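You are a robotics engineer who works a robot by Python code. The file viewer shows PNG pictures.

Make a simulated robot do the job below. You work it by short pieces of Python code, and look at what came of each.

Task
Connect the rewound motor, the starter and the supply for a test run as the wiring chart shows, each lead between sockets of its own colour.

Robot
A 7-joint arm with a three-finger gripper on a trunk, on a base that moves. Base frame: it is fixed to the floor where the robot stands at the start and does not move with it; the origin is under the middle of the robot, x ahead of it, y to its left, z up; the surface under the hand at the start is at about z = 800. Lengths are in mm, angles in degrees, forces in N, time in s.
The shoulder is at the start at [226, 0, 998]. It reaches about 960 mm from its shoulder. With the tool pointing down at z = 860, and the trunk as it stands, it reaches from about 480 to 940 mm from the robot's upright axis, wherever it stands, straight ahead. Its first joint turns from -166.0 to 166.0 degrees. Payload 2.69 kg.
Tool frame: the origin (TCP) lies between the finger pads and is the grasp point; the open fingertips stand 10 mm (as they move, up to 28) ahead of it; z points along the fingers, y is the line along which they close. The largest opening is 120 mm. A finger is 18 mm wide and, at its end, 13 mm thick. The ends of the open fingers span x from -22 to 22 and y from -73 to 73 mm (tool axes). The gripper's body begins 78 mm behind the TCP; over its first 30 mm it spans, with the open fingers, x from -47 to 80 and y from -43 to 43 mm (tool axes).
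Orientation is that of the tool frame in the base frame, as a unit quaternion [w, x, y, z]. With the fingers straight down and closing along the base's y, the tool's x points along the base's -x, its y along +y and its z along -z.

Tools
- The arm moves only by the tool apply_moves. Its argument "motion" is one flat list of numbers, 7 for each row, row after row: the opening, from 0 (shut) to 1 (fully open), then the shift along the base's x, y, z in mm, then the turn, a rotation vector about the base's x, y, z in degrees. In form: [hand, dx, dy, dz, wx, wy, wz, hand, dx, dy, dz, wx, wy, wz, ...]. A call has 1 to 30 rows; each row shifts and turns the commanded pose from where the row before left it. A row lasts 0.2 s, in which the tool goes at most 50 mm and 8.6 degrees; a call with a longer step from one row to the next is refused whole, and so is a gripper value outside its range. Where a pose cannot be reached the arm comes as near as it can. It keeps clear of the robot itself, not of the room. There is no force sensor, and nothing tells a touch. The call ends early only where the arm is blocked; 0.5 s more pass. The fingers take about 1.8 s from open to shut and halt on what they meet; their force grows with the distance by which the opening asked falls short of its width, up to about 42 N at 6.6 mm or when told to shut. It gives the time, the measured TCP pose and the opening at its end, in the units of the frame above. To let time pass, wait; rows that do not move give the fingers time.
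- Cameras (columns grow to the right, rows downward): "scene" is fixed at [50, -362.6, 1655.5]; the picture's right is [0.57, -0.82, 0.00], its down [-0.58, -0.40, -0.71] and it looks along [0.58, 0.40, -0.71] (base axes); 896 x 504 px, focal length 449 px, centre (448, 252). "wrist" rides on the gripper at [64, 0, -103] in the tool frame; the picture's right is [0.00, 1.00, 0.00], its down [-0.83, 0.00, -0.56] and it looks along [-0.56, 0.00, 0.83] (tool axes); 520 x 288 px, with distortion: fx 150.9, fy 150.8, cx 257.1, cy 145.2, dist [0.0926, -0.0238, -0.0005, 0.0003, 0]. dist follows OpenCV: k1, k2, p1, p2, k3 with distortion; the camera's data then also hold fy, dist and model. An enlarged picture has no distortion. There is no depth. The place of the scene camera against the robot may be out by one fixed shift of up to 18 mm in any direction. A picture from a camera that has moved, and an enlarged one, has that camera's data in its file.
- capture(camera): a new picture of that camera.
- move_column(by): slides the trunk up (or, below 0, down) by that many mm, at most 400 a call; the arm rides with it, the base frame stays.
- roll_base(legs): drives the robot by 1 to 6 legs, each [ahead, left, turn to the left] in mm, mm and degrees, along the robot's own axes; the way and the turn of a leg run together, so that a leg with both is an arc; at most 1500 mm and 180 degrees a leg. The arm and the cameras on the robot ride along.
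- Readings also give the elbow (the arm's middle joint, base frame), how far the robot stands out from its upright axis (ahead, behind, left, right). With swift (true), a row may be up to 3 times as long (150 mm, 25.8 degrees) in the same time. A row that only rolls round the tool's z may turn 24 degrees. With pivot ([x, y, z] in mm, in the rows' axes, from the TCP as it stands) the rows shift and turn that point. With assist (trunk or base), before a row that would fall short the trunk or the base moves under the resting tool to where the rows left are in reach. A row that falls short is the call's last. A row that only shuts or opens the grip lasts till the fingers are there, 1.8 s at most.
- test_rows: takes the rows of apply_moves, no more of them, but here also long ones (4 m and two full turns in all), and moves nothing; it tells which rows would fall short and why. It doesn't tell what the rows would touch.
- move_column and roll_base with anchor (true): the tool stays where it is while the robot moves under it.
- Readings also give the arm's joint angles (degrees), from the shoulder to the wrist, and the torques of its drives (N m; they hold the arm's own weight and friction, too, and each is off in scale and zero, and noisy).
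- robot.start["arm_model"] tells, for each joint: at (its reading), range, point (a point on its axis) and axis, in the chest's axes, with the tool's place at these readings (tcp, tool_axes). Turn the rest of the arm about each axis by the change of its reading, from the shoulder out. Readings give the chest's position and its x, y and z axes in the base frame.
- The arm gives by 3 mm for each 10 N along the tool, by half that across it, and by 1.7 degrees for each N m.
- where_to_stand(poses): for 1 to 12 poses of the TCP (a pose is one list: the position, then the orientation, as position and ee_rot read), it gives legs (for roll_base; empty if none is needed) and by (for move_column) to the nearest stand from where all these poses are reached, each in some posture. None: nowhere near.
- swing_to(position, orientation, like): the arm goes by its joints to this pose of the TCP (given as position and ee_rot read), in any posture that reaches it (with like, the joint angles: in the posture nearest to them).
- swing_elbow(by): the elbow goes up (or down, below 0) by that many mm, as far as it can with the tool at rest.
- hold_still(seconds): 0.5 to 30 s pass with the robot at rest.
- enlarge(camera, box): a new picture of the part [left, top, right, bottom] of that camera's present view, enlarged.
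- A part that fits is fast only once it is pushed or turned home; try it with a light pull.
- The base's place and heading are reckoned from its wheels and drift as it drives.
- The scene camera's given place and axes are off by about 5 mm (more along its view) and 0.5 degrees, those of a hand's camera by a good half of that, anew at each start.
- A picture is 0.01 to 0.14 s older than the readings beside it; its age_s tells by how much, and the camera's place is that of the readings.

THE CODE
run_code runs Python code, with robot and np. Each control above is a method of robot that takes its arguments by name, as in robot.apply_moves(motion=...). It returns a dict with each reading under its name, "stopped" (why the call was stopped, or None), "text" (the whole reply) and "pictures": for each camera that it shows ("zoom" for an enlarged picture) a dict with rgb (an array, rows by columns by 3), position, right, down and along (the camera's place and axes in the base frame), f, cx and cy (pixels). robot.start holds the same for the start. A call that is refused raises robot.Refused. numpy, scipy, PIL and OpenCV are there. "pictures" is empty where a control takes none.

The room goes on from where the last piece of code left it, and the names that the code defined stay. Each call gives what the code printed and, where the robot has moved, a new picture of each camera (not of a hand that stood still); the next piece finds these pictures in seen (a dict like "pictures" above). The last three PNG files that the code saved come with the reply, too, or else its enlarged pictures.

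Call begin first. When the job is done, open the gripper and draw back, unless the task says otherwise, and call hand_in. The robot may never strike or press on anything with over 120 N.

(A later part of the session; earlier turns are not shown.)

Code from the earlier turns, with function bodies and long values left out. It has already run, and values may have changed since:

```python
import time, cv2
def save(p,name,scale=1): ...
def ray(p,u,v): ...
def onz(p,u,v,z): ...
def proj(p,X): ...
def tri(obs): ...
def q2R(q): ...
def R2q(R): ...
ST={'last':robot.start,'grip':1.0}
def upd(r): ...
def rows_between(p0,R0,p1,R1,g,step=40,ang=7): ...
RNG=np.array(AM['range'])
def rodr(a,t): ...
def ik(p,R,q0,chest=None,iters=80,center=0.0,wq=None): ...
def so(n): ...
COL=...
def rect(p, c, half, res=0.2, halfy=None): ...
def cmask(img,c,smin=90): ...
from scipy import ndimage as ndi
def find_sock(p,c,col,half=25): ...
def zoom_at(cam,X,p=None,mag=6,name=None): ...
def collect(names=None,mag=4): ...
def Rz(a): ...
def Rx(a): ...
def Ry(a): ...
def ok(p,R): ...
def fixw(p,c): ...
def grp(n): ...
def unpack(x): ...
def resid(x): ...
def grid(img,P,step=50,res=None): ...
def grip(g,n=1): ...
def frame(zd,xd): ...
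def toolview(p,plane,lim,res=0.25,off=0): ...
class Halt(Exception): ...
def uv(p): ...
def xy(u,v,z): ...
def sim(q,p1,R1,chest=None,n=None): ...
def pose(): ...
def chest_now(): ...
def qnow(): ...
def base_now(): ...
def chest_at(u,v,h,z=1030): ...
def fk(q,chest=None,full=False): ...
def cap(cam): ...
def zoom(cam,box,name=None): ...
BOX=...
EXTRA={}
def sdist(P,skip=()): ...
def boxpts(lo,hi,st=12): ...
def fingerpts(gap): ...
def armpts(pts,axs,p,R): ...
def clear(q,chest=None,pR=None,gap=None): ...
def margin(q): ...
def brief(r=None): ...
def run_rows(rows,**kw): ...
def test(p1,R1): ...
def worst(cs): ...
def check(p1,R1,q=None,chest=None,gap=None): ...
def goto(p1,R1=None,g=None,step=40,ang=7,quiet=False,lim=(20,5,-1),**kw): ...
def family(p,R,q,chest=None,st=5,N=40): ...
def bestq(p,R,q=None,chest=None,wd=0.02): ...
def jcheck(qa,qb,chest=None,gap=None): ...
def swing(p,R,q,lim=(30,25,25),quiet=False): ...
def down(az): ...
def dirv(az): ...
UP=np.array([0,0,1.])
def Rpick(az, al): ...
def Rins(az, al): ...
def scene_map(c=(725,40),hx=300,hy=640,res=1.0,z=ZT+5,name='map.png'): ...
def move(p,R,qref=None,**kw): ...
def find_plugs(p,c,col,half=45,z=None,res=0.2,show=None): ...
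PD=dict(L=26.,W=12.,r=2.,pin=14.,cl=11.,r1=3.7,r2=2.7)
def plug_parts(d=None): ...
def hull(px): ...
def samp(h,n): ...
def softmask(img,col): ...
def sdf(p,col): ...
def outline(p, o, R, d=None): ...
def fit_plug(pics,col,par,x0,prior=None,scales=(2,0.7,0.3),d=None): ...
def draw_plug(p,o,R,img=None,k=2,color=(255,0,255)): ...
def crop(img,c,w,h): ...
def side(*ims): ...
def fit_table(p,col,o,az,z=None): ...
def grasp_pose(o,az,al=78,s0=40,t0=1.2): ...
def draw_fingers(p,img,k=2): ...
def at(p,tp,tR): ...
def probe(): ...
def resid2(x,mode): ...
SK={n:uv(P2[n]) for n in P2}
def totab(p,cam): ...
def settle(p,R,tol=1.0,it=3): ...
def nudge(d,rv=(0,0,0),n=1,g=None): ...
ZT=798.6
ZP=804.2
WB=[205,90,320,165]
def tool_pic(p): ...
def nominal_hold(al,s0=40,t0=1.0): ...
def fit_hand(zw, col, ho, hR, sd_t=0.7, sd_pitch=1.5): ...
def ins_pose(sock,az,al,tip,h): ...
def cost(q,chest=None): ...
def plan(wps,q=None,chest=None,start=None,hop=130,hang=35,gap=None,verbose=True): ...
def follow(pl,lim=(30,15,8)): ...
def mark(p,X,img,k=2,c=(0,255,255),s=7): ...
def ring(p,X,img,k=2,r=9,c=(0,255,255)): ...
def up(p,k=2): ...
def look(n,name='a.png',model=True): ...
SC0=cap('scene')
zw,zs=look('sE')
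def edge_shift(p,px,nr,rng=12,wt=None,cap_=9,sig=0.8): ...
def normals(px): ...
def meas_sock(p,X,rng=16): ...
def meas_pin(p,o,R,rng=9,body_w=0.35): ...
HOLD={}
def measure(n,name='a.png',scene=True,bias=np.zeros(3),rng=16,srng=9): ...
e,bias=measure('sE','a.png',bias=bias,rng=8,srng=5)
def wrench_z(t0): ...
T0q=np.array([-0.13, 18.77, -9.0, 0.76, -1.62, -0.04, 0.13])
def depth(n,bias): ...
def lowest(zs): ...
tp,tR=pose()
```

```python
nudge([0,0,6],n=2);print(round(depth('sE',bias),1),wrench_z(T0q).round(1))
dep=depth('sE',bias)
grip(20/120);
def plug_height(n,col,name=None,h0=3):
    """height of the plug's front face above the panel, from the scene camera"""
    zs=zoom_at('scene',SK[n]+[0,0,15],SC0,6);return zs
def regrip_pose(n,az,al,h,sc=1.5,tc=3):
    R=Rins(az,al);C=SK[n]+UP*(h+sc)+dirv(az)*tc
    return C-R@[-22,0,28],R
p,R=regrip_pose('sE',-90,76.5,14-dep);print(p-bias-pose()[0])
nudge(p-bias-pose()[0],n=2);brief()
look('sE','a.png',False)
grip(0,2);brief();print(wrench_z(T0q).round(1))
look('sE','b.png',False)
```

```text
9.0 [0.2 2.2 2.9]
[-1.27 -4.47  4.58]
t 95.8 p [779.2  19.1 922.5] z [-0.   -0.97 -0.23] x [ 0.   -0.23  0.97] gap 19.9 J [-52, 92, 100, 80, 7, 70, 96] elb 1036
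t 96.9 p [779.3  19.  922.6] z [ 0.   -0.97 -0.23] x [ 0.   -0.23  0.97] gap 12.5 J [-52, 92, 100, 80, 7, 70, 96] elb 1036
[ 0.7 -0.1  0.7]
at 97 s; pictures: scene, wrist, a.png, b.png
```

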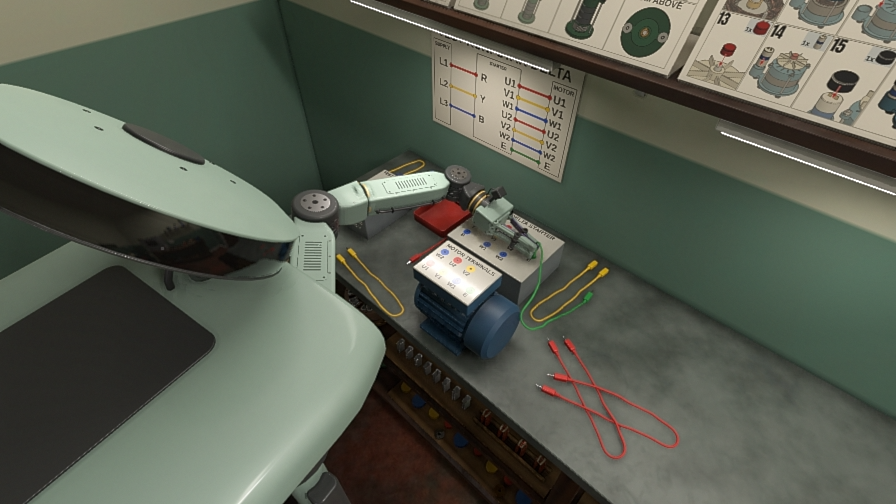

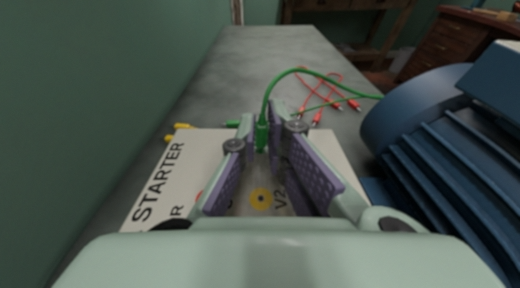

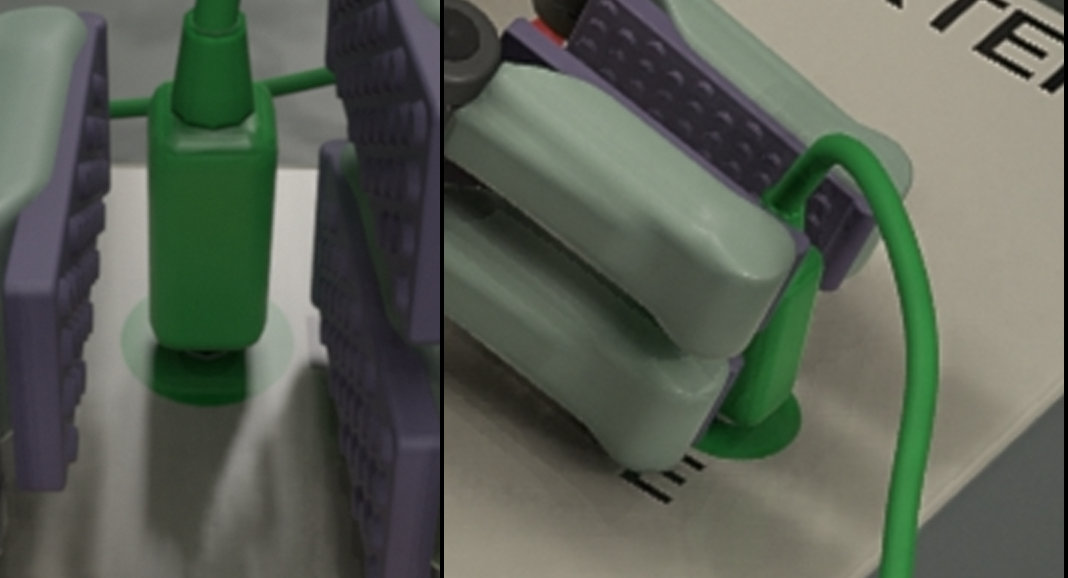

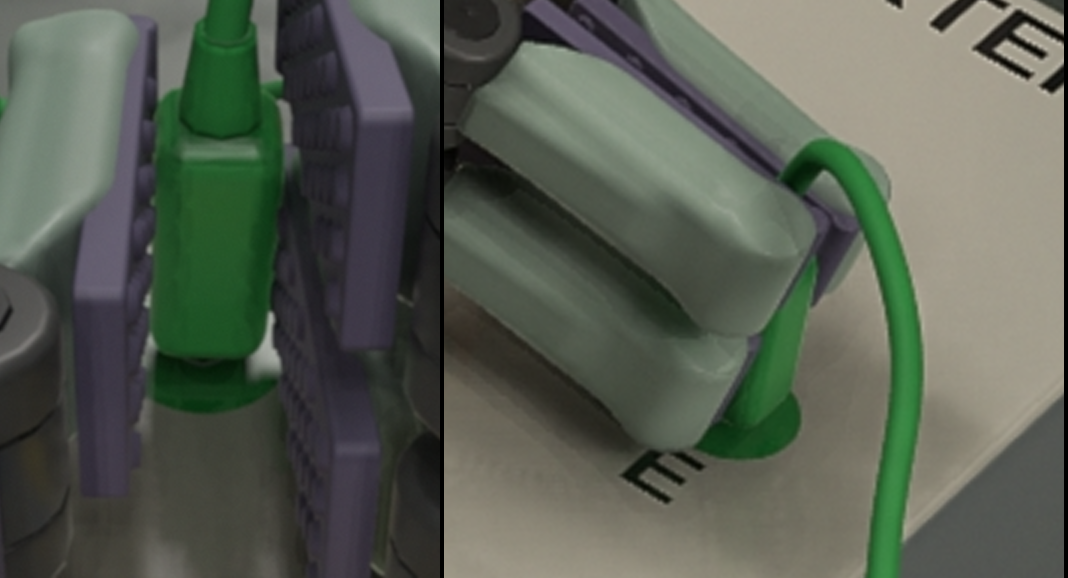

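```python
z0=pose()[0][2];T0q=np.array(ST['last']['joint torques']);
for i in range(8):
    nudge([0,0,-2]);F=wrench_z(T0q);print(round(z0-pose()[0][2],1),F.round(1),ST['last']['finger_gap'],lowest(SK['sE'][2]))
    if F[2]>24: break
look('sE','b.png',False)
```

```text
0.0 [-0.1  0.5  3.7] 12.5 ({'finger': 6.5, 'palm': 25.3, 'box': 9.1}, 76.8)
1.5 [-1.2 -0.4  7.7] 12.5 ({'finger': 5.1, 'palm': 23.3, 'box': 7.0}, 77.2)
2.8 [-0.  -1.8  8.9] 12.5 ({'finger': 3.9, 'palm': 21.7, 'box': 5.4}, 77.3)
2.8 [-0.5 -0.5 11.5] 12.5 ({'finger': 3.9, 'palm': 21.6, 'box': 5.3}, 77.4)
2.9 [ 0.4  0.6 15.9] 12.5 ({'finger': 3.9, 'palm': 21.2, 'box': 4.8}, 77.6)
3.0 [ 0.7  0.9 19.6] 12.5 ({'finger': 3.8, 'palm': 21.1, 'box': 4.7}, 77.6)
3.1 [-2.   1.7 23.6] 12.5 ({'finger': 3.8, 'palm': 20.5, 'box': 4.0}, 78.0)
3.2 [ 0.9  0.6 27.2] 12.5 ({'finger': 3.8, 'palm': 20.3, 'box': 3.8}, 78.0)
at 101 s; pictures: scene, wrist, b.png
```

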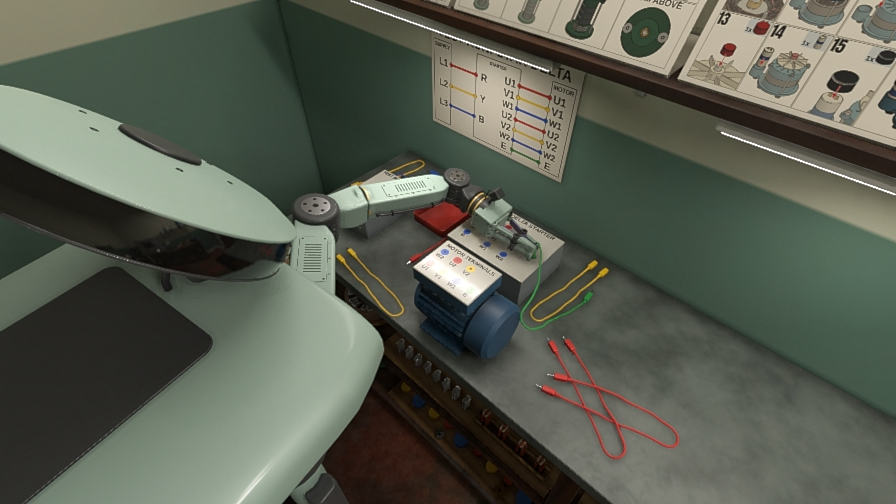

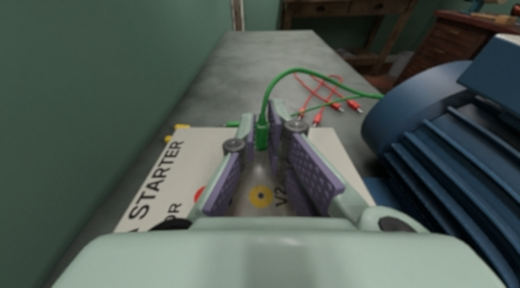

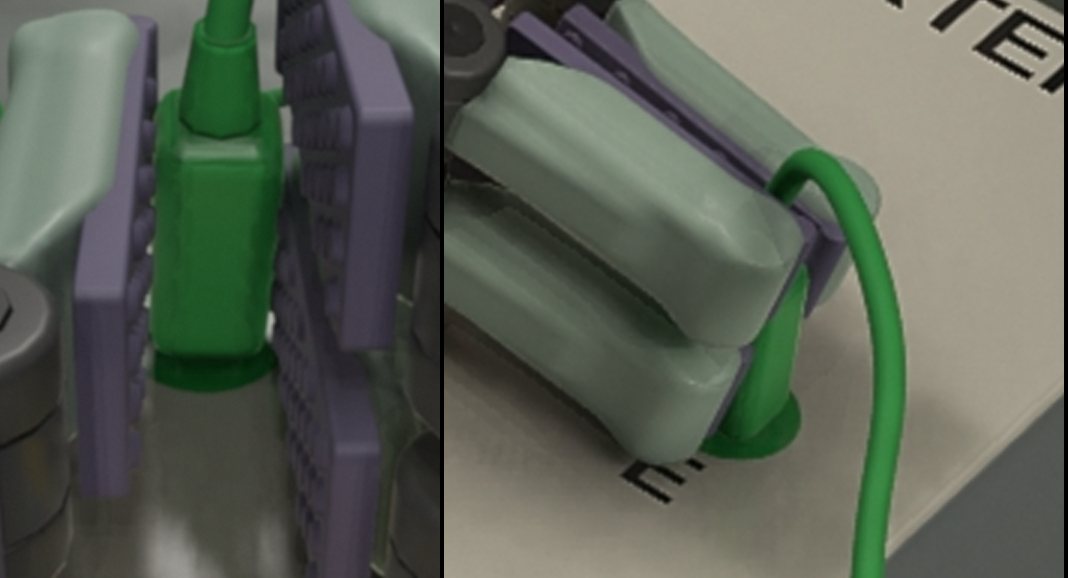

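```python
nudge([0,0,12],n=3);print(wrench_z(T0q).round(1))
grip(22/120)
nudge([0,32,6],n=3)
def seat(n,az,name='a.png',wrist=True,scene=True,bias=None):
    """fit the standing plug: height of its front face above the panel"""
    X=SK[n];ims=[];col=COL[n]
    Rp=frame(dirv(az),[0,0,-1])
    pics=[]
    if scene: pics.append(zoom_at('scene',X+[0,0,18],SC0,6))
    if wrist: pics.append(zoom_at('wrist',X+[0,0,18],None,6))
    for p in pics:
        a=np.linspace(0,2*np.pi,64,endpoint=False);px=proj(p,X+np.c_[np.cos(a),np.sin(a),0*a]*9);nr=normals(px)
        body,cone,pin=plug_parts();hb=hull(proj(p,body@Rp.T+X)).astype(np.float32)
        m=np.array([cv2.pointPolygonTest(hb,(float(q[0]),float(q[1])),True)<-3 for q in px])
        d,s=edge_shift(p,px[m],nr[m],3 if p['f']>2000 else 18);p=dict(p);p['cx']+=d[0];p['cy']+=d[1]
        best=[]
        for h in np.arange(-1,7,0.25):
            hb=hull(proj(p,body@Rp.T+X+UP*h));hc=hull(proj(p,cone@Rp.T+X+UP*h)).astype(np.float32);b=samp(hb,120);nb=normals(b)
            mm=np.array([cv2.pointPolygonTest(hc,(float(q[0]),float(q[1])),True)<-1 for q in b])
            best.append((edge_score(p,b[mm],nb[mm]),h))
        sc,h=max(best);print(n,'scene' if p['f']>2000 else 'wrist','h',h,round(sc,2),'ring',d.round(1),round(s,2))
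        k=4 if p['f']>2000 else 2
        raw=up(p,k);im=draw_plug(p,X+UP*h,Rp,raw.copy(),k);ring(p,X,im,k);c=proj(p,X+[0,0,16])*k
        ims+=[crop(raw,c,250,440),crop(im,c,250,440)]
    if name: save(side(*ims),name)
def edge_score(p,px,nr,cap_=6):
    if '_g' not in p: p['_g']=np.gradient(ndi.gaussian_filter(p['rgb'].astype(float),(0.8,0.8,0)),axis=(0,1))
    gy,gx=p['_g'];n2=0;t2=0
    for c in range(3):
        a=ndi.map_coordinates(gx[...,c],[px[:,1],px[:,0]],order=1,mode='nearest');b=ndi.map_coordinates(gy[...,c],[px[:,1],px[:,0]],order=1,mode='nearest')
        n2=n2+(a*nr[:,0]+b*nr[:,1])**2;t2=t2+(a*nr[:,1]-b*nr[:,0])**2
    g=np.sqrt(n2+t2)+1e-6;return float(((g/(g+cap_))*(2*n2/g**2-1)).mean())
seat('sE',-90)
```

```text
[0.  0.5 3.6]
sE scene h -0.25 0.64 ring [-0.2  0.6] 0.81
sE wrist h 1.25 0.5 ring [  2.4 -14.6] 0.55
at 103 s; pictures: scene, wrist, a.png
```

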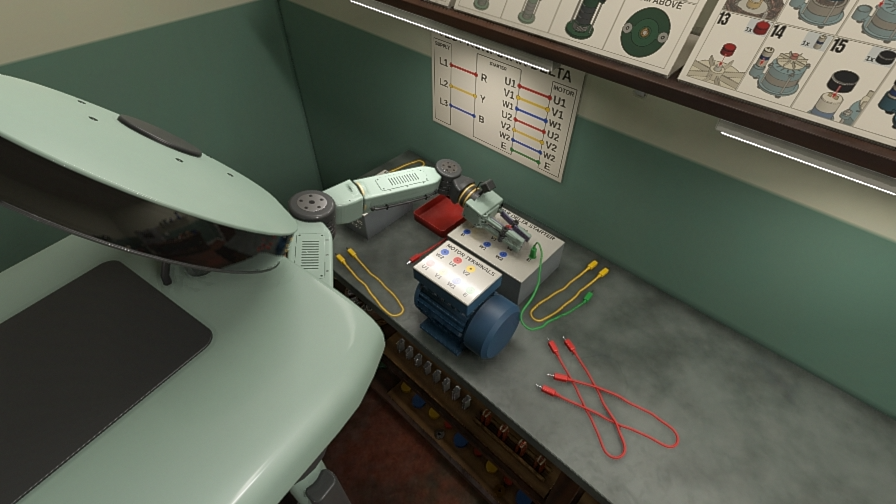

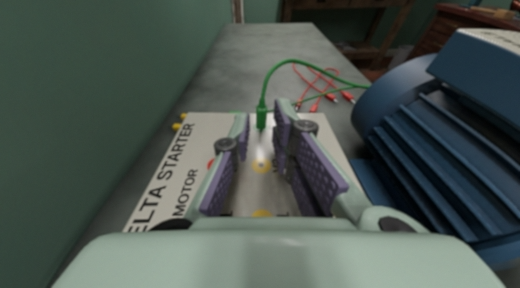

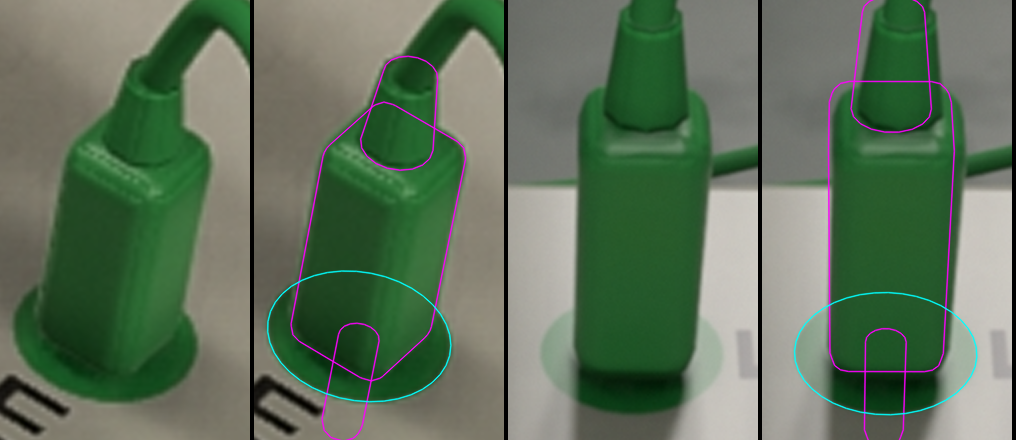

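```python
def add_plug(n,h=75): X=SK[n];EXTRA['p'+n]=([X[0]-7,X[1]-7,X[2]],[X[0]+7,X[1]+7,X[2]+h])
add_plug('sE')
def locate(col,c,half=50,name='a.png',cam='scene',mag=None):
    c=np.array([c[0],c[1],ZP]);p=zoom_at(cam,c,SC0 if cam=='scene' else None,mag or (6 if cam=='scene' else 3));out=[];img=up(p,1)
    for b in find_plugs(p,c,col,half):
        best=None
        for da in (0,-12,12):
            r=fit_table(p,col,b['c']+dirv(b['az']+da)*14,b['az']+da)
            if best is None or r[2]>best[2]: best=r
        out.append(best);print(best[0].round(1),round(best[1],1),round(best[2],2));draw_plug(p,best[0],Rz(best[1]),img,1)
    if name: save(img,name)
    return out
tp,tR=pose();goto(tp+[0,10,90],tR)
c=locate('g',[815,-150],60)
o,az,_=c[0];gp,gR=grasp_pose(o,az,76)
pl=plan([([780,-40,1060],Rins(-90,35)),(gp+[-20,0,170],gR),(gp-gR[:,2]*45,gR)],gap=28)
```

```text
t 104.2 p [ 782.    59.3 1012.9] z [ 0.   -0.97 -0.24] x [ 0.   -0.24  0.97] gap 21.4 J [-53, 97, 94, 75, 6, 77, 88] elb 1076
[ 848.  -138.7  804.2] 0.6 0.55
[ 781.   10. 1036.] [-49, 103, 85, 80, 27, 75, 70] [(128.0, 'motor'), (103.2, 'motor'), (31.7, 'psE')] elb [ 440.  312. 1118.]
[ 780.  -40. 1060.] [-39, 104, 74, 79, 51, 86, 51] [(67.2, 'shelf'), (123.5, 'psE'), (42.0, 'psE')] elb [ 484.  265. 1134.]
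[ 788.  -73. 1041.] [-29, 106, 76, 75, 60, 94, 76] [(59.4, 'shelf'), (134.0, 'psE'), (60.7, 'psE')] elb [ 517.  214. 1146.]
[ 795. -106. 1022.] [-22, 112, 83, 77, 67, 92, 101] [(60.5, 'shelf'), (129.5, 'psE'), (61.7, 'psE')] elb [ 528.  173. 1174.]
[ 803. -139. 1002.] [-18, 110, 82, 84, 83, 92, 120] [(72.9, 'shelf'), (133.2, 'psE'), (80.0, 'psE')] elb [ 542.  151. 1161.]
[ 812. -139.  876.] [-17, 112, 102, 89, 80, 72, 117] [(101.8, 'mterm'), (69.6, 'motor'), (45.6, 'table')] elb [ 543.  148. 1161.]
at 104 s; pictures: scene, wrist, a.png
```

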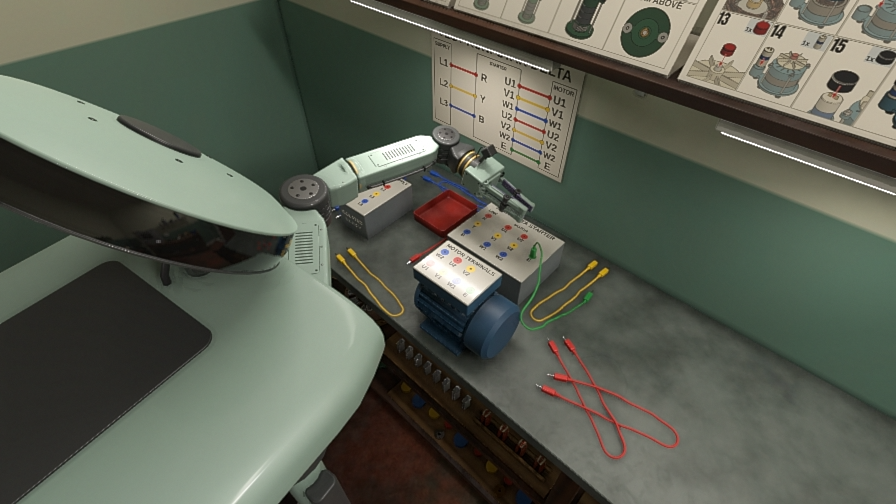

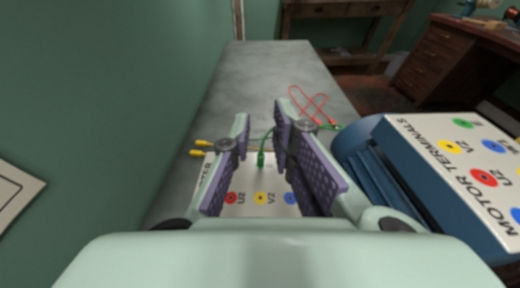

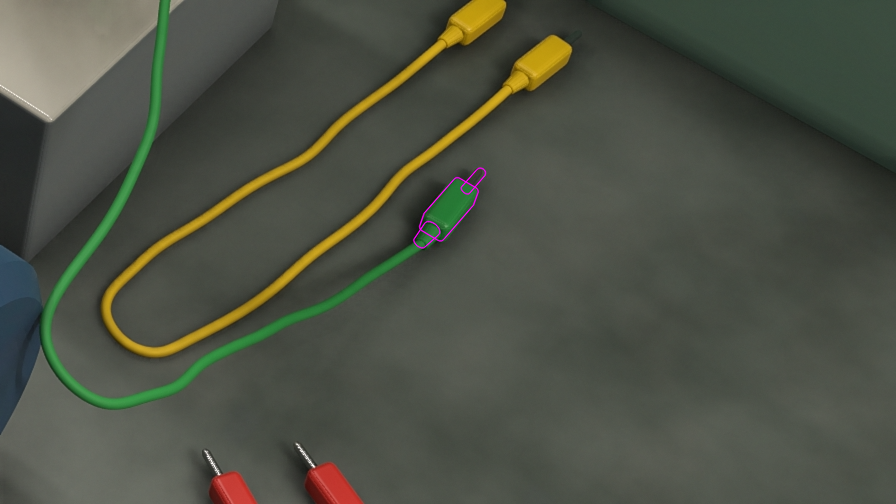

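```python
def onu(p,u_,v_,U):
    o_,d=ray(p,u_,v_);return o_+d*(U-o_[0])/d[0]
for px in [(640,92),(550,70),(450,36),(720,130),(896,192),(640,70),(640,50)]:
    print(px,[onu(SC0,*px,U).round() for U in (985,880,800)])
grip(21/120)
follow(pl)
def see_plug(col,o,az,name=None,z=None):
    zw=zoom_at('wrist',o-dirv(az)*15+[0,0,6],None,4.2)
    best=max((fit_table(zw,col,o+dirv(az)*d+dirv(az+90)*t,az,z) for d,t in ((0,0),(3,0),(-3,0),(0,3),(0,-3))),key=lambda r:r[2]);o,az,ql=best
    print('plug',o.round(1),round(az,1),'q',round(ql,2))
    if name: save(draw_fingers(zw,draw_plug(zw,o,Rz(az))),name)
    return o,az,ql
o,az,ql=see_plug('g',o,az,'a.png')
```

```text
(640, 92) [array([ 985.,  -56., 1243.]), array([ 880.,  -91., 1292.]), array([ 800., -118., 1329.])]
(550, 70) [array([ 985.,  153., 1226.]), array([ 880.,   93., 1276.]), array([ 800.,   47., 1315.])]
(450, 36) [array([ 985.,  456., 1224.]), array([ 880.,  360., 1275.]), array([ 800.,  287., 1314.])]
(720, 130) [array([ 985., -220., 1224.]), array([ 880., -235., 1275.]), array([ 800., -247., 1314.])]
(896, 192) [array([ 985., -489., 1222.]), array([ 880., -473., 1274.]), array([ 800., -461., 1313.])]
(640, 70) [array([ 985.,  -43., 1283.]), array([ 880.,  -80., 1327.]), array([ 800., -107., 1361.])]
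(640, 50) [array([ 985.,  -31., 1318.]), array([ 880.,  -69., 1358.]), array([ 800.,  -98., 1388.])]
t 111.6 p [ 812.1 -140.5  875.5] z [ 0.24  0.01 -0.97] x [-0.97 -0.01 -0.24] gap 21.4 J [-17, 111, 102, 89, 81, 73, 117] elb 1156
plug [ 850.3 -140.1  804.2] 3.1 q 0.57
at 112 s; pictures: scene, wrist, a.png
```

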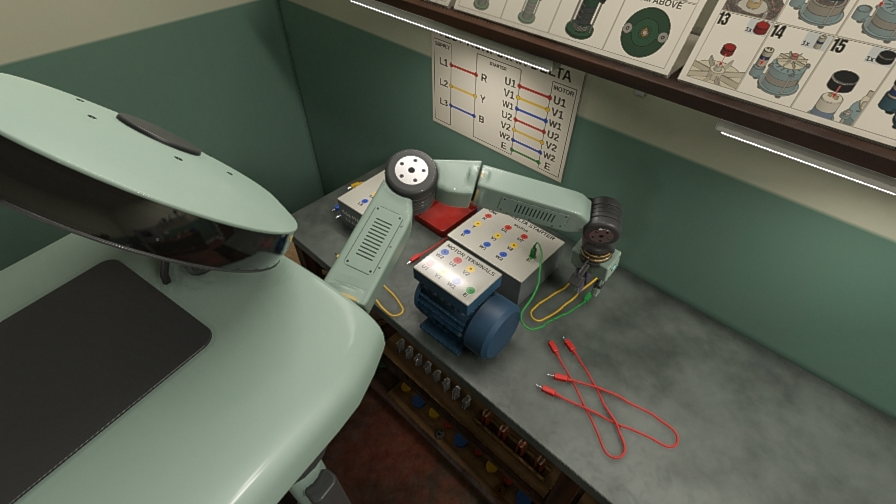

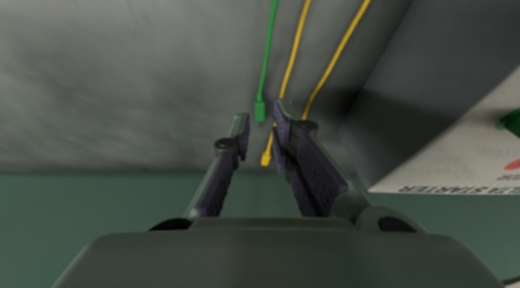

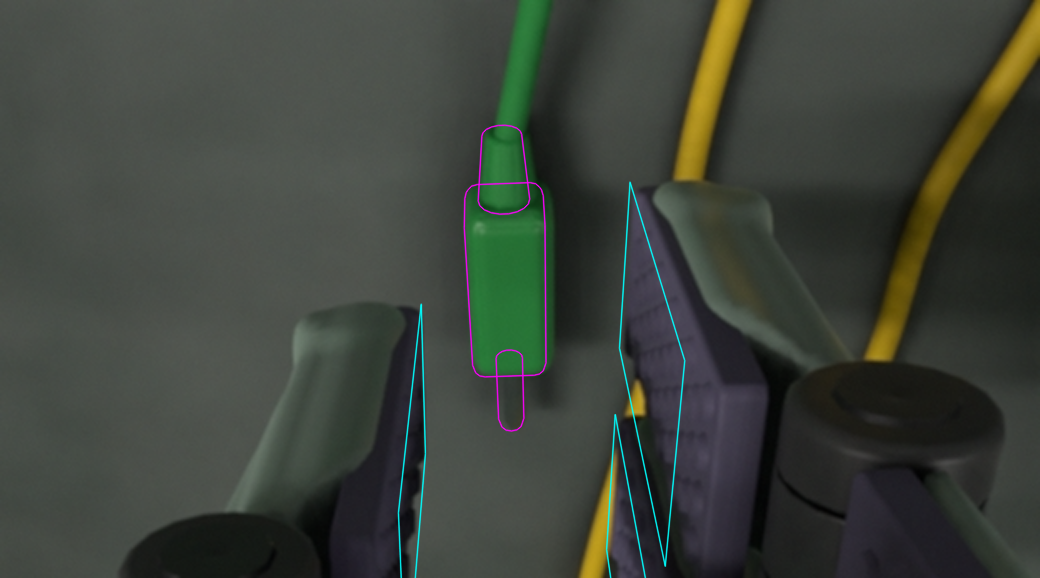

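```python
BOX['shelf']=([835,-2000,1225],[1000,2000,1500])
def fit_table(p,col,o,az,z=None):
    z=ZP if z is None else z
    par=lambda x:(np.array([x[0],x[1],z+5.0*(np.cos(np.radians(x[3]))+abs(np.sin(np.radians(x[3])))-1)]),Rz(x[2])@Rx(x[3]))
    best=None
    for r0 in (0,12,-12):
        x,qual=fit_plug([p],col,par,[o[0],o[1],az,r0],lambda x:np.full(4,x[3]/60))
        if best is None or qual>best[1]+0.04: best=(x,qual)
        if best[1]>0.85: break
    x,qual=best;ST['roll']=x[3];return np.r_[par(x)[0][:2],z],float(x[2]),qual
def see_plug(col,o,az,name=None,z=None,top=None):
    zw=zoom_at('wrist',o-dirv(az)*15+[0,0,6],None,4.2);best=None
    for d,t in ((0,0),(3,0),(-3,0),(0,3),(0,-3)):
        r=fit_table(zw,col,o+dirv(az)*d+dirv(az+90)*t,az,z)+(ST['roll'],)
        if best is None or r[2]>best[2]: best=r
        if best[2]>0.75: break
    o,az,ql,roll=best
    print('plug',o.round(1),round(az,1),'roll',round(roll),'q',round(ql,2))
    if name:
        a=crop(draw_fingers(zw,draw_plug(zw,o,Rz(az)@Rx(roll))),(520,289),560,578)
        w=zoom_at('wrist',o-dirv(az)*15,None,2.5);im,P_=rect(w,np.r_[(o-dirv(az)*18)[:2],ZT+2],43,0.15)
        gp,gR=grasp_pose(o,az,76);h=ST['last']['finger_gap']/2
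        for x0,x1,y0,y1 in [(-22,-4,h,h+13),(4,22,h,h+13),(-9,9,-h,-h-13)]:
            X=np.array([[x0,y0,28],[x0,y1,28],[x1,y1,28],[x1,y0,28]])@gR.T+gp
            cv2.polylines(im,[np.c_[(P_[0,0,1]-X[:,1])/0.15,(P_[0,0,0]-X[:,0])/0.15].astype(np.int32)],True,(0,255,255),1)
        save(side(a,im),name)
    return o,az,ql
o,az,ql=see_plug('g',o,az,'a.png')
```

```text
plug [ 849.6 -139.4  804.2] 3.6 roll 14 q 0.81
at 112 s; pictures: a.png
```

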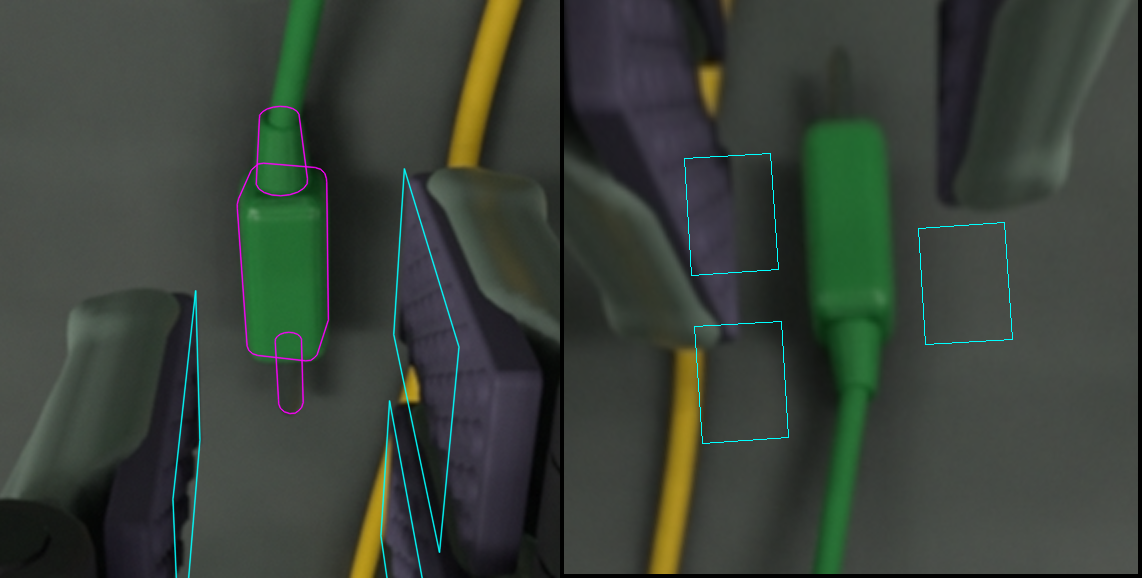

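```python
PD.update(W=11.1)
def descend(col,o,az,al=76,s0=40,t0=0.6,side_=0,z=None):
    off=dirv(az+90)*side_
    gp,gR=grasp_pose(o,az,al,s0,t0);goto(gp+off-gR[:,2]*14,gR,step=15,quiet=True)
    o,az,ql=see_plug(col,o,az,None,z)
    gp,gR=grasp_pose(o,az,al,s0,t0);goto(gp+off,gR,step=5,quiet=True)
    o,az,ql=see_plug(col,o,az,None,z)
    gp,gR=grasp_pose(o,az,al,s0,t0);e=gp+off-pose()[0];print('left',e.round(1))
    if np.linalg.norm(e)>0.9: nudge(e*0.85)
    ST['pick']=(al,s0,t0);return o,az
def close_lift(col,lift=40,name='a.png'):
    al,s0,t0=ST['pick'];grip(0,2);gap=ST['last']['finger_gap']
    za=zoom('wrist',WB);tp,tR=pose();nudge([0,0,lift],n=max(2,int(lift/15)))
    ho,hR=nominal_hold(al,s0,t0);HOLD.update(o=ho,R=hR);refit(col,name);print('gap',gap,ST['last']['finger_gap'])
def refit(col,name='a.png'):
    zb=zoom('wrist',WB);best=None
    for d in (0,2.5,-2.5):
        r=fit_hand(zb,col,HOLD['o']+HOLD['R'][:,0]*d,HOLD['R'])
        if best is None or r[3]>best[3]+0.02: best=r
        if best[3]>0.85: break
    ho,hR,x,ql=best;HOLD.update(o=ho,R=hR)
    print('hold',ho.round(1),'dx',x.round(1),'q',round(ql,2),'alpha',round(np.degrees(np.arctan2(-hR[0,0],hR[2,0])),1),'yaw',round(np.degrees(np.arcsin(hR[1,0])),1))
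    if name: save(crop(draw_plug(tool_pic(zb),ho,hR),(510,289),420,578),name)
o,az=descend('g',o,az,side_=-1.5)
close_lift('g')
```

```text
plug [ 848.7 -138.6  804.2] 2.6 roll -4 q 0.92
plug [ 848.7 -138.   804.2] 2.3 roll -5 q 0.75
left [-0.8 -0.3 -1.4]
hold [-18.3  -0.1  33.4] dx [ 0.4 -0.1 -0.4 -0.3 -0.8  0. ] q 0.78 alpha 76.8 yaw 0.0
gap 11.9 11.9
at 116 s; pictures: scene, wrist, a.png
```

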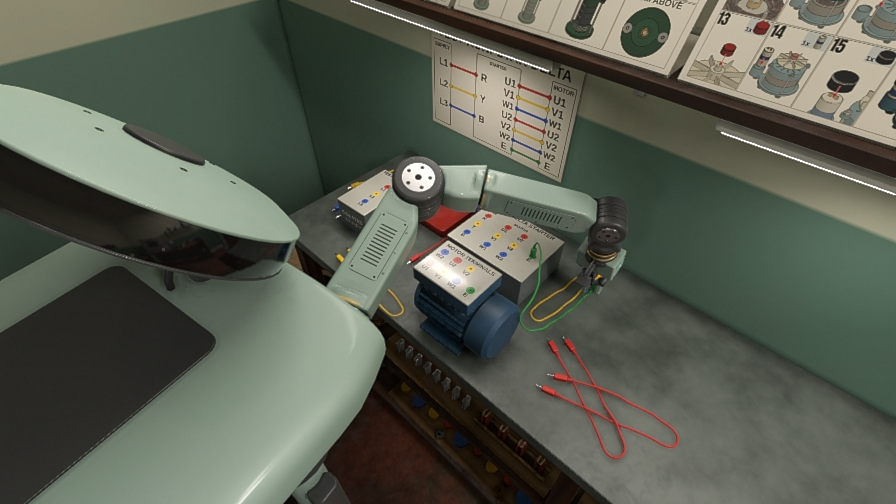

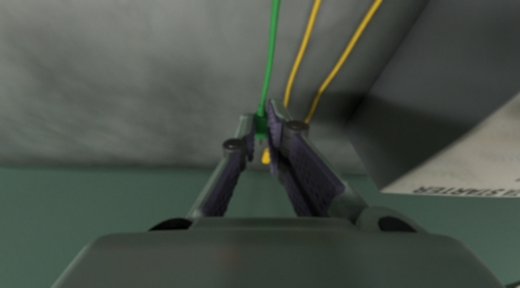

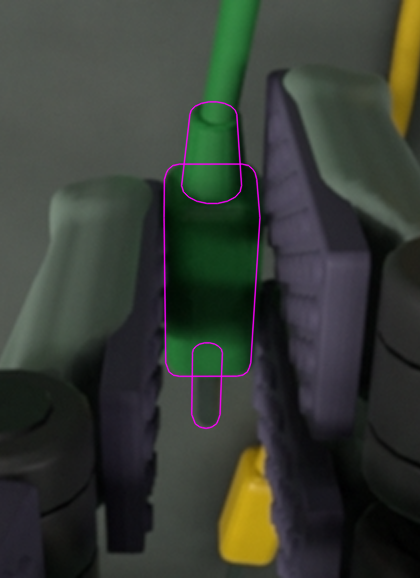

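```python
def hold_pose(n,az,h,extra=0):
    # tool pose that puts the pin upright, tip h above the socket
    ho,hR=HOLD['o'],HOLD['R'];al=np.degrees(np.arctan2(-hR[0,0],hR[2,0]));R=Rins(az,al-extra)
    return SK[n]+UP*h-R@(ho+hR[:,0]*14),R
p,R=hold_pose('mE',-90,22,0.7)
tp,tR=pose()
pl=plan([([770,-160,960],tR),([680,-150,1020],Rins(-90,15)),([570,-60,1080],Rins(-90,55)),(p+[0,0,25],R),(p,R)])
follow(pl)
e,bias=measure('mE',bias=np.array([0.7,1.5,-1]),rng=22,srng=12)
```

```text
[ 770. -160.  960.] [-18, 111, 87, 92, 82, 87, 111] [(63.9, 'shelf'), (83.5, 'motor'), (58.0, 'table')] elb [ 538.  153. 1161.]
[ 740. -157.  980.] [-20, 113, 84, 91, 72, 90, 83] [(64.7, 'shelf'), (113.6, 'motor'), (103.7, 'motor')] elb [ 531.  161. 1170.]
[ 710. -153. 1000.] [-24, 110, 78, 94, 67, 92, 54] [(65.4, 'shelf'), (115.7, 'shelf'), (83.1, 'motor')] elb [ 526.  184. 1159.]
[ 680. -150. 1020.] [-29, 108, 72, 99, 63, 90, 23] [(75.2, 'shelf'), (117.2, 'shelf'), (76.4, 'motor')] elb [ 513.  216. 1147.]
[ 625. -105. 1050.] [-48, 101, 63, 113, 53, 78, 26] [(102.1, 'shelf'), (119.4, 'mterm'), (71.2, 'motor')] elb [ 441.  312. 1109.]
[ 570.  -60. 1080.] [-62, 85, 55, 123, 45, 74, 30] [(126.3, 'motor'), (117.0, 'mterm'), (78.3, 'motor')] elb [ 373.  364. 1019.]
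[ 546.   25. 1060.] [-77, 66, 60, 124, 35, 76, 45] [(88.0, 'mterm'), (61.6, 'mterm'), (58.9, 'mterm')] elb [280. 368. 900.]
[ 546.   25. 1035.] [-81, 67, 66, 125, 35, 74, 50] [(64.8, 'mterm'), (36.6, 'mterm'), (33.9, 'mterm')] elb [261. 372. 903.]
t 127.2 p [ 545.5   26.2 1035.3] z [-0.   -0.97 -0.24] x [-0.   -0.24  0.97] gap 12.0 J [-88, 94, 80, 124, 10, 64, 77] elb 1052
tip-sock [ 0.44  2.96 21.02] bias [ 1.02  2.16 -1.41] scores 0.64 0.68 res [ 0.1  -0.05]
at 128 s; pictures: scene, wrist, a.png
```

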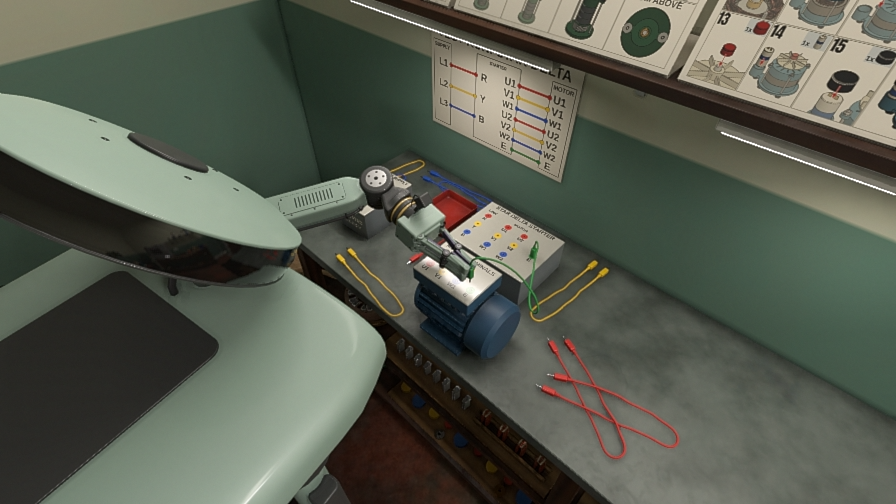

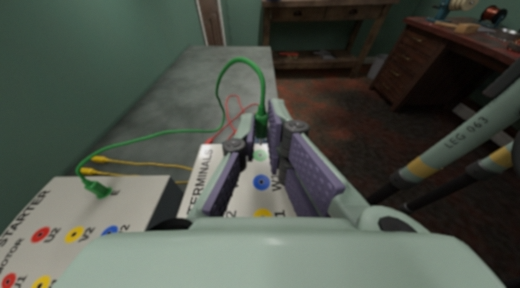

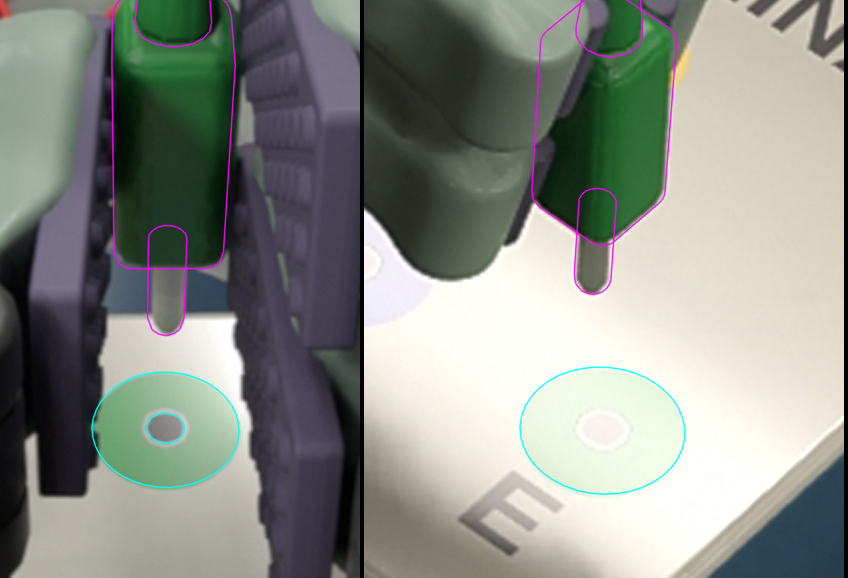

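```python
src4=r'''
def cost(q,chest=None):
    m=np.minimum(q-RNG[:,0],RNG[:,1]-q);p,R,pts,axs=fk(q,chest,True);P,r=armpts(pts,axs,p,R);d,w=sdist(P[:13]);c=(d-r[:13]).min()
    return (np.maximum(0,22-m)**2).sum()/20+max(0,130-c)**2/200+max(0,18-abs(q[5]))**2/30+max(0,-q[0]-80)*max(0,q[1]-104)/10+max(0,1070-pts[3][2])**2/200
def torq(): return np.array(ST['last']['joint torques'])
def align(n,bias,scene=True,name='a.png',h0=9):
    e,bias=measure(n,None,scene,bias,rng=14,srng=8)
    if e[2]>h0+3:
        nudge([-e[0],-e[1],h0-e[2]],n=3);e,bias=measure(n,None,scene,bias,rng=12,srng=7)
    for i in range(3):
        nudge([-e[0]*0.9,-e[1]*0.9,5-e[2]],n=1);e,bias=measure(n,name,scene,bias,rng=9,srng=5)
        if np.hypot(*e[:2])<0.9: break
    return e,bias
def enter(n,e,bias):
    T=torq();z0=pose()[0][2]-e[2];cmd=0
    nudge([-e[0]*0.8,-e[1]*0.8,-e[2]-1],n=3);cmd=1
    ho,hR=HOLD['o'],HOLD['R'];dmax=14+((np.array([-22,0,28])-ho)@(-hR[:,0]))-1.5   # depth at which the finger nears the panel
    log=[]
    for i in range(8):
        nudge([0,0,-2.5]);cmd+=2.5;F=wrench_z(T);dep=z0-pose()[0][2];log.append((cmd,round(dep,1),round(F[2],1)))
        if cmd>=6 and dep<2.0 and F[2]>6:
            print('missed?',log);nudge([0,0,cmd+5],n=3);raise Halt('miss')
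        if dep>min(dmax,9.0) or F[2]>14.5: break
    print('enter (cmd,depth,N)',[tuple(float(x) for x in l) for l in log],'dmax',round(dmax,1))
    nudge([0,0,max(0,cmd-dep-0.5)],n=2);return dep,T
def push_home(n,az,dep,T,name='b.png'):
    tp,tR=pose();ho,hR=HOLD['o'],HOLD['R'];o=tp+tR@ho;C=tp+tR@[-22,0,28];f=dirv(az)
    grip(20/120)
    d=UP*(o[2]+1.2-C[2])+f*((o-C)@f+2.5);nudge(d,n=2)
    grip(0,2);gap=ST['last']['finger_gap'];z0=pose()[0][2];cmd=0;log=[]
    for i in range(9):
        nudge([0,0,-2.5]);cmd+=2.5;F=wrench_z(T);mv=z0-pose()[0][2];log.append((cmd,float(round(mv,1)),float(round(F[2],1))))
        if F[2]>22: break
    print('regrip',d.round(1),'gap',gap,'push (cmd,moved,N)',log)
    if name: look(n,name,False)
    nudge([0,0,max(0,cmd-mv-0.5)],n=2);grip(21/120)
def back_off(az,d=32,upw=6): nudge(-dirv(az)*d+UP*upw,n=3)
'''
open('lib4.py','w').write(src4);exec(src4)
e,bias=align('mE',bias)
dep,T=enter('mE',e,bias)
push_home('mE',-90,dep,T)
back_off(-90);seat('mE',-90,'c.png');add_plug('mE')
```

```text
tip-sock [ 0.36  2.91 21.15] bias [ 0.94  2.11 -1.29] scores 0.63 0.68 res [ 0.11 -0.05]
tip-sock [-1.13 -1.4   9.97] bias [ 0.05  3.19 -0.69] scores 0.51 0.67 res [0.05 0.  ]
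tip-sock [0.11 0.15 4.48] bias [ 0.41  2.25 -0.5 ] scores 0.37 0.67 res [-0.03  0.01]
enter (cmd,depth,N) [(3.5, 3.2, 1.3), (6.0, 4.7, 3.2), (8.5, 6.5, 2.9), (11.0, 8.8, 6.7), (13.5, 8.9, 9.3), (16.0, 11.1, 13.4)] dmax 10.1
regrip [ 0.  -8.6  3.6] gap 12.1 push (cmd,moved,N) [(2.5, 0.0, 6.4), (5.0, 0.4, 8.3), (7.5, 0.6, 11.7), (10.0, 0.9, 21.1), (12.5, 2.7, 30.0)]
mE scene h 1.5 0.75 ring [-0.1  1.1] 0.58
mE wrist h 1.5 0.61 ring [  4.5 -10.8] 0.45
at 141 s; pictures: scene, wrist, a.png, b.png, c.png
```

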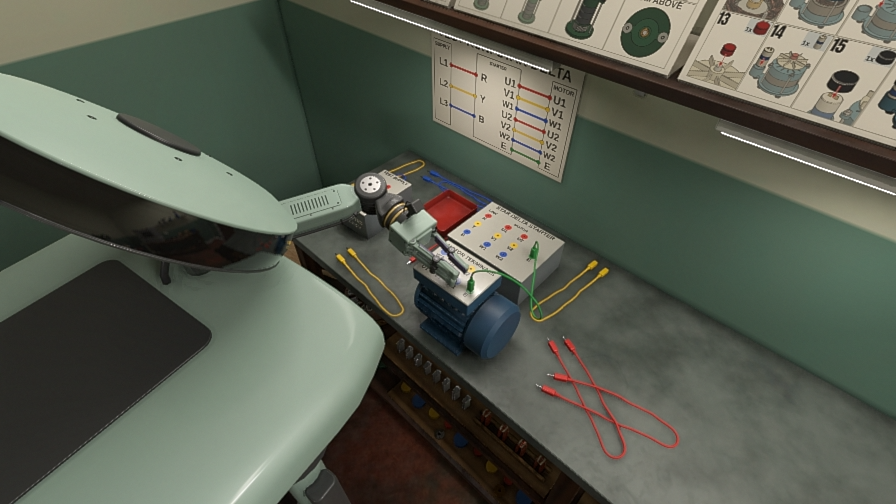

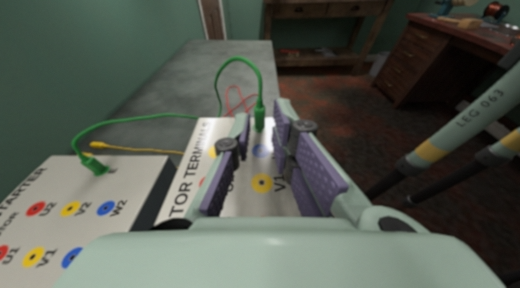

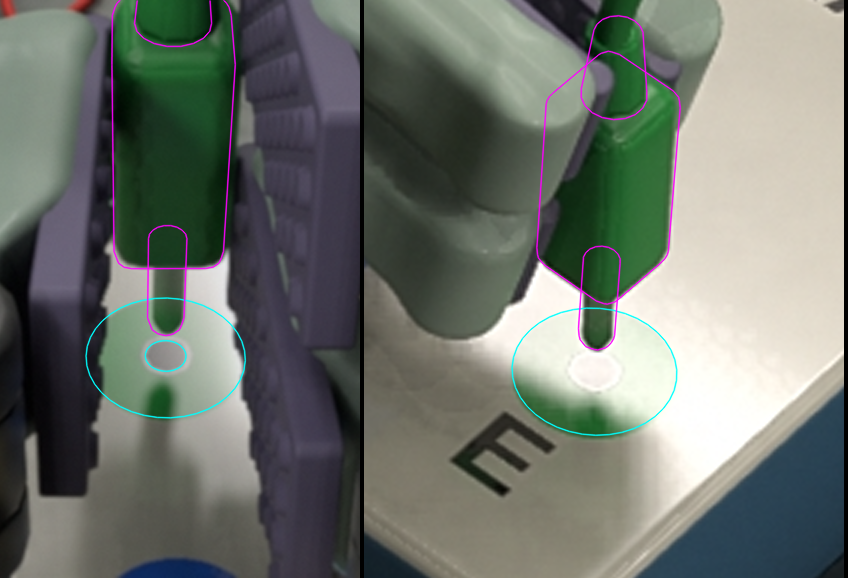

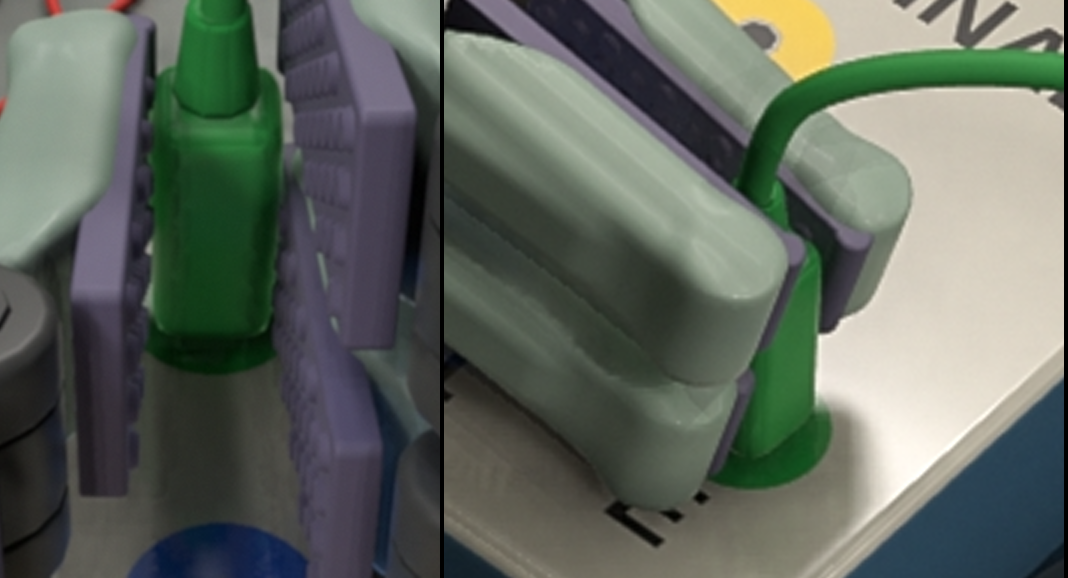

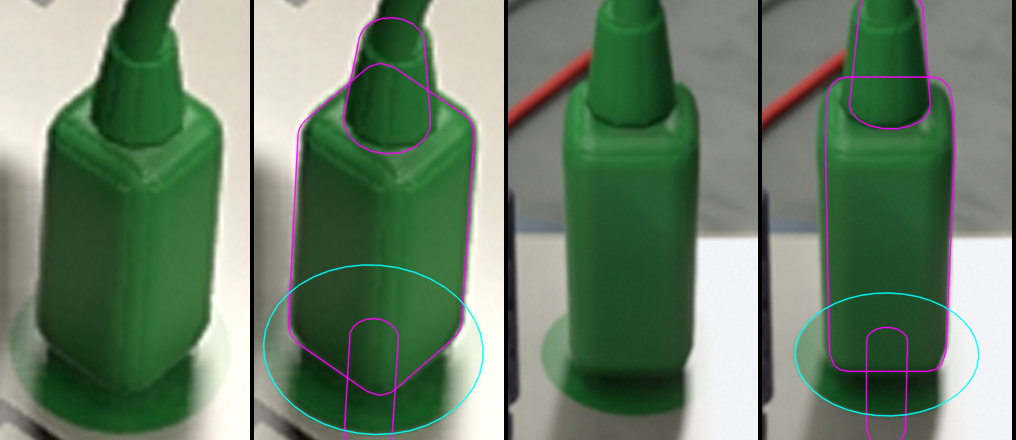

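```python
tp,tR=pose()
goto([547,190,1010],Rins(-90,80))
Rl=Rins(-90,90);p=np.array([547,185,SK['mE'][2]+4-61.3])
goto(p,Rl);upd(robot.hold_still(seconds=0.5))
zw=zoom_at('wrist',SK['mE']+[0,0,15],None,6)
Rp=frame(dirv(-90),[0,0,-1]);c=proj(zw,SK['mE']+[0,0,15])*4
print(zw['position'],zw['f'])
save(side(crop(up(zw,4),c,480,600),crop(draw_plug(zw,SK['mE'],Rp,None,4),c,480,600)),'a.png')
```

```text
t 142.6 p [ 547.9  188.5 1009.9] z [ 0.01 -0.98 -0.17] x [ 0.   -0.17  0.98] gap 21.1 J [-92, 87, 84, 103, 12, 90, 83] elb 1013
CLEARANCE [(7.5, 'supply', 15), (69.9, 'table'), (17.0, 'motor')] [-93.05  75.08  93.79 100.09  15.37  90.94  91.02]
Traceback (most recent call last):
  File "code47", line 4, in <module>
    goto(p,Rl);upd(robot.hold_still(seconds=0.5))
    ~~~~^^^^^^
Halt: clearance
at 143 s; pictures: scene, wrist
```

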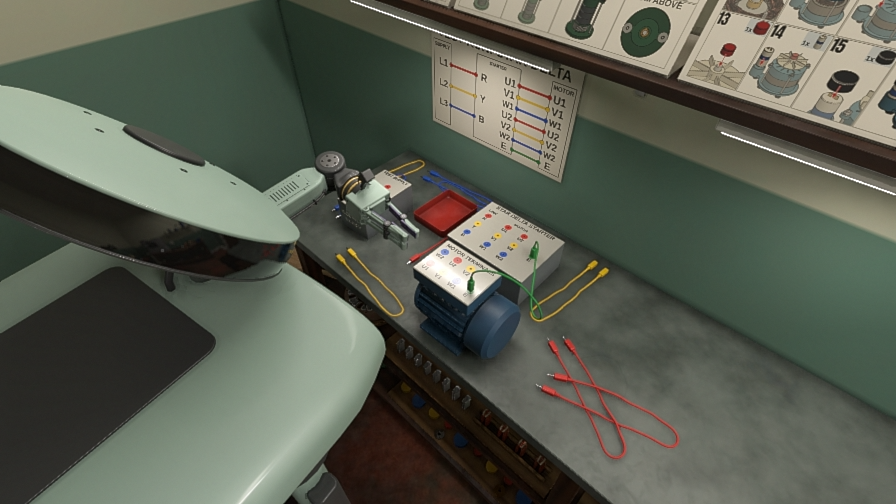

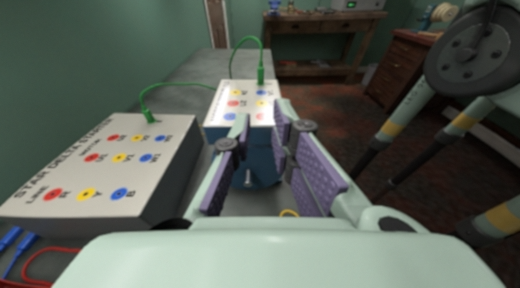

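```python
Rl=Rins(-80,90);p=np.array([520,175,SK['mE'][2]+14-61.3])
goto(p,Rl);upd(robot.hold_still(seconds=0.5))
zw=zoom_at('wrist',SK['mE']+[0,0,15],None,6)
Rp=frame(dirv(-90),[0,0,-1]);c=proj(zw,SK['mE']+[0,0,15])*4
print(zw['position'],zw['f'])
save(side(crop(up(zw,4),c,480,600),crop(draw_plug(zw,SK['mE'],Rp,None,4),c,480,600)),'a.png')
```

```text
t 143.7 p [522.3 176.8 927.2] z [ 0.17 -0.99  0.  ] x [-0.  0.  1.] gap 21.1 J [-104, 75, 95, 111, 16, 82, 90] elb 933
[509.11 277.53 988.84] 933.8
at 144 s; pictures: scene, wrist, a.png
```

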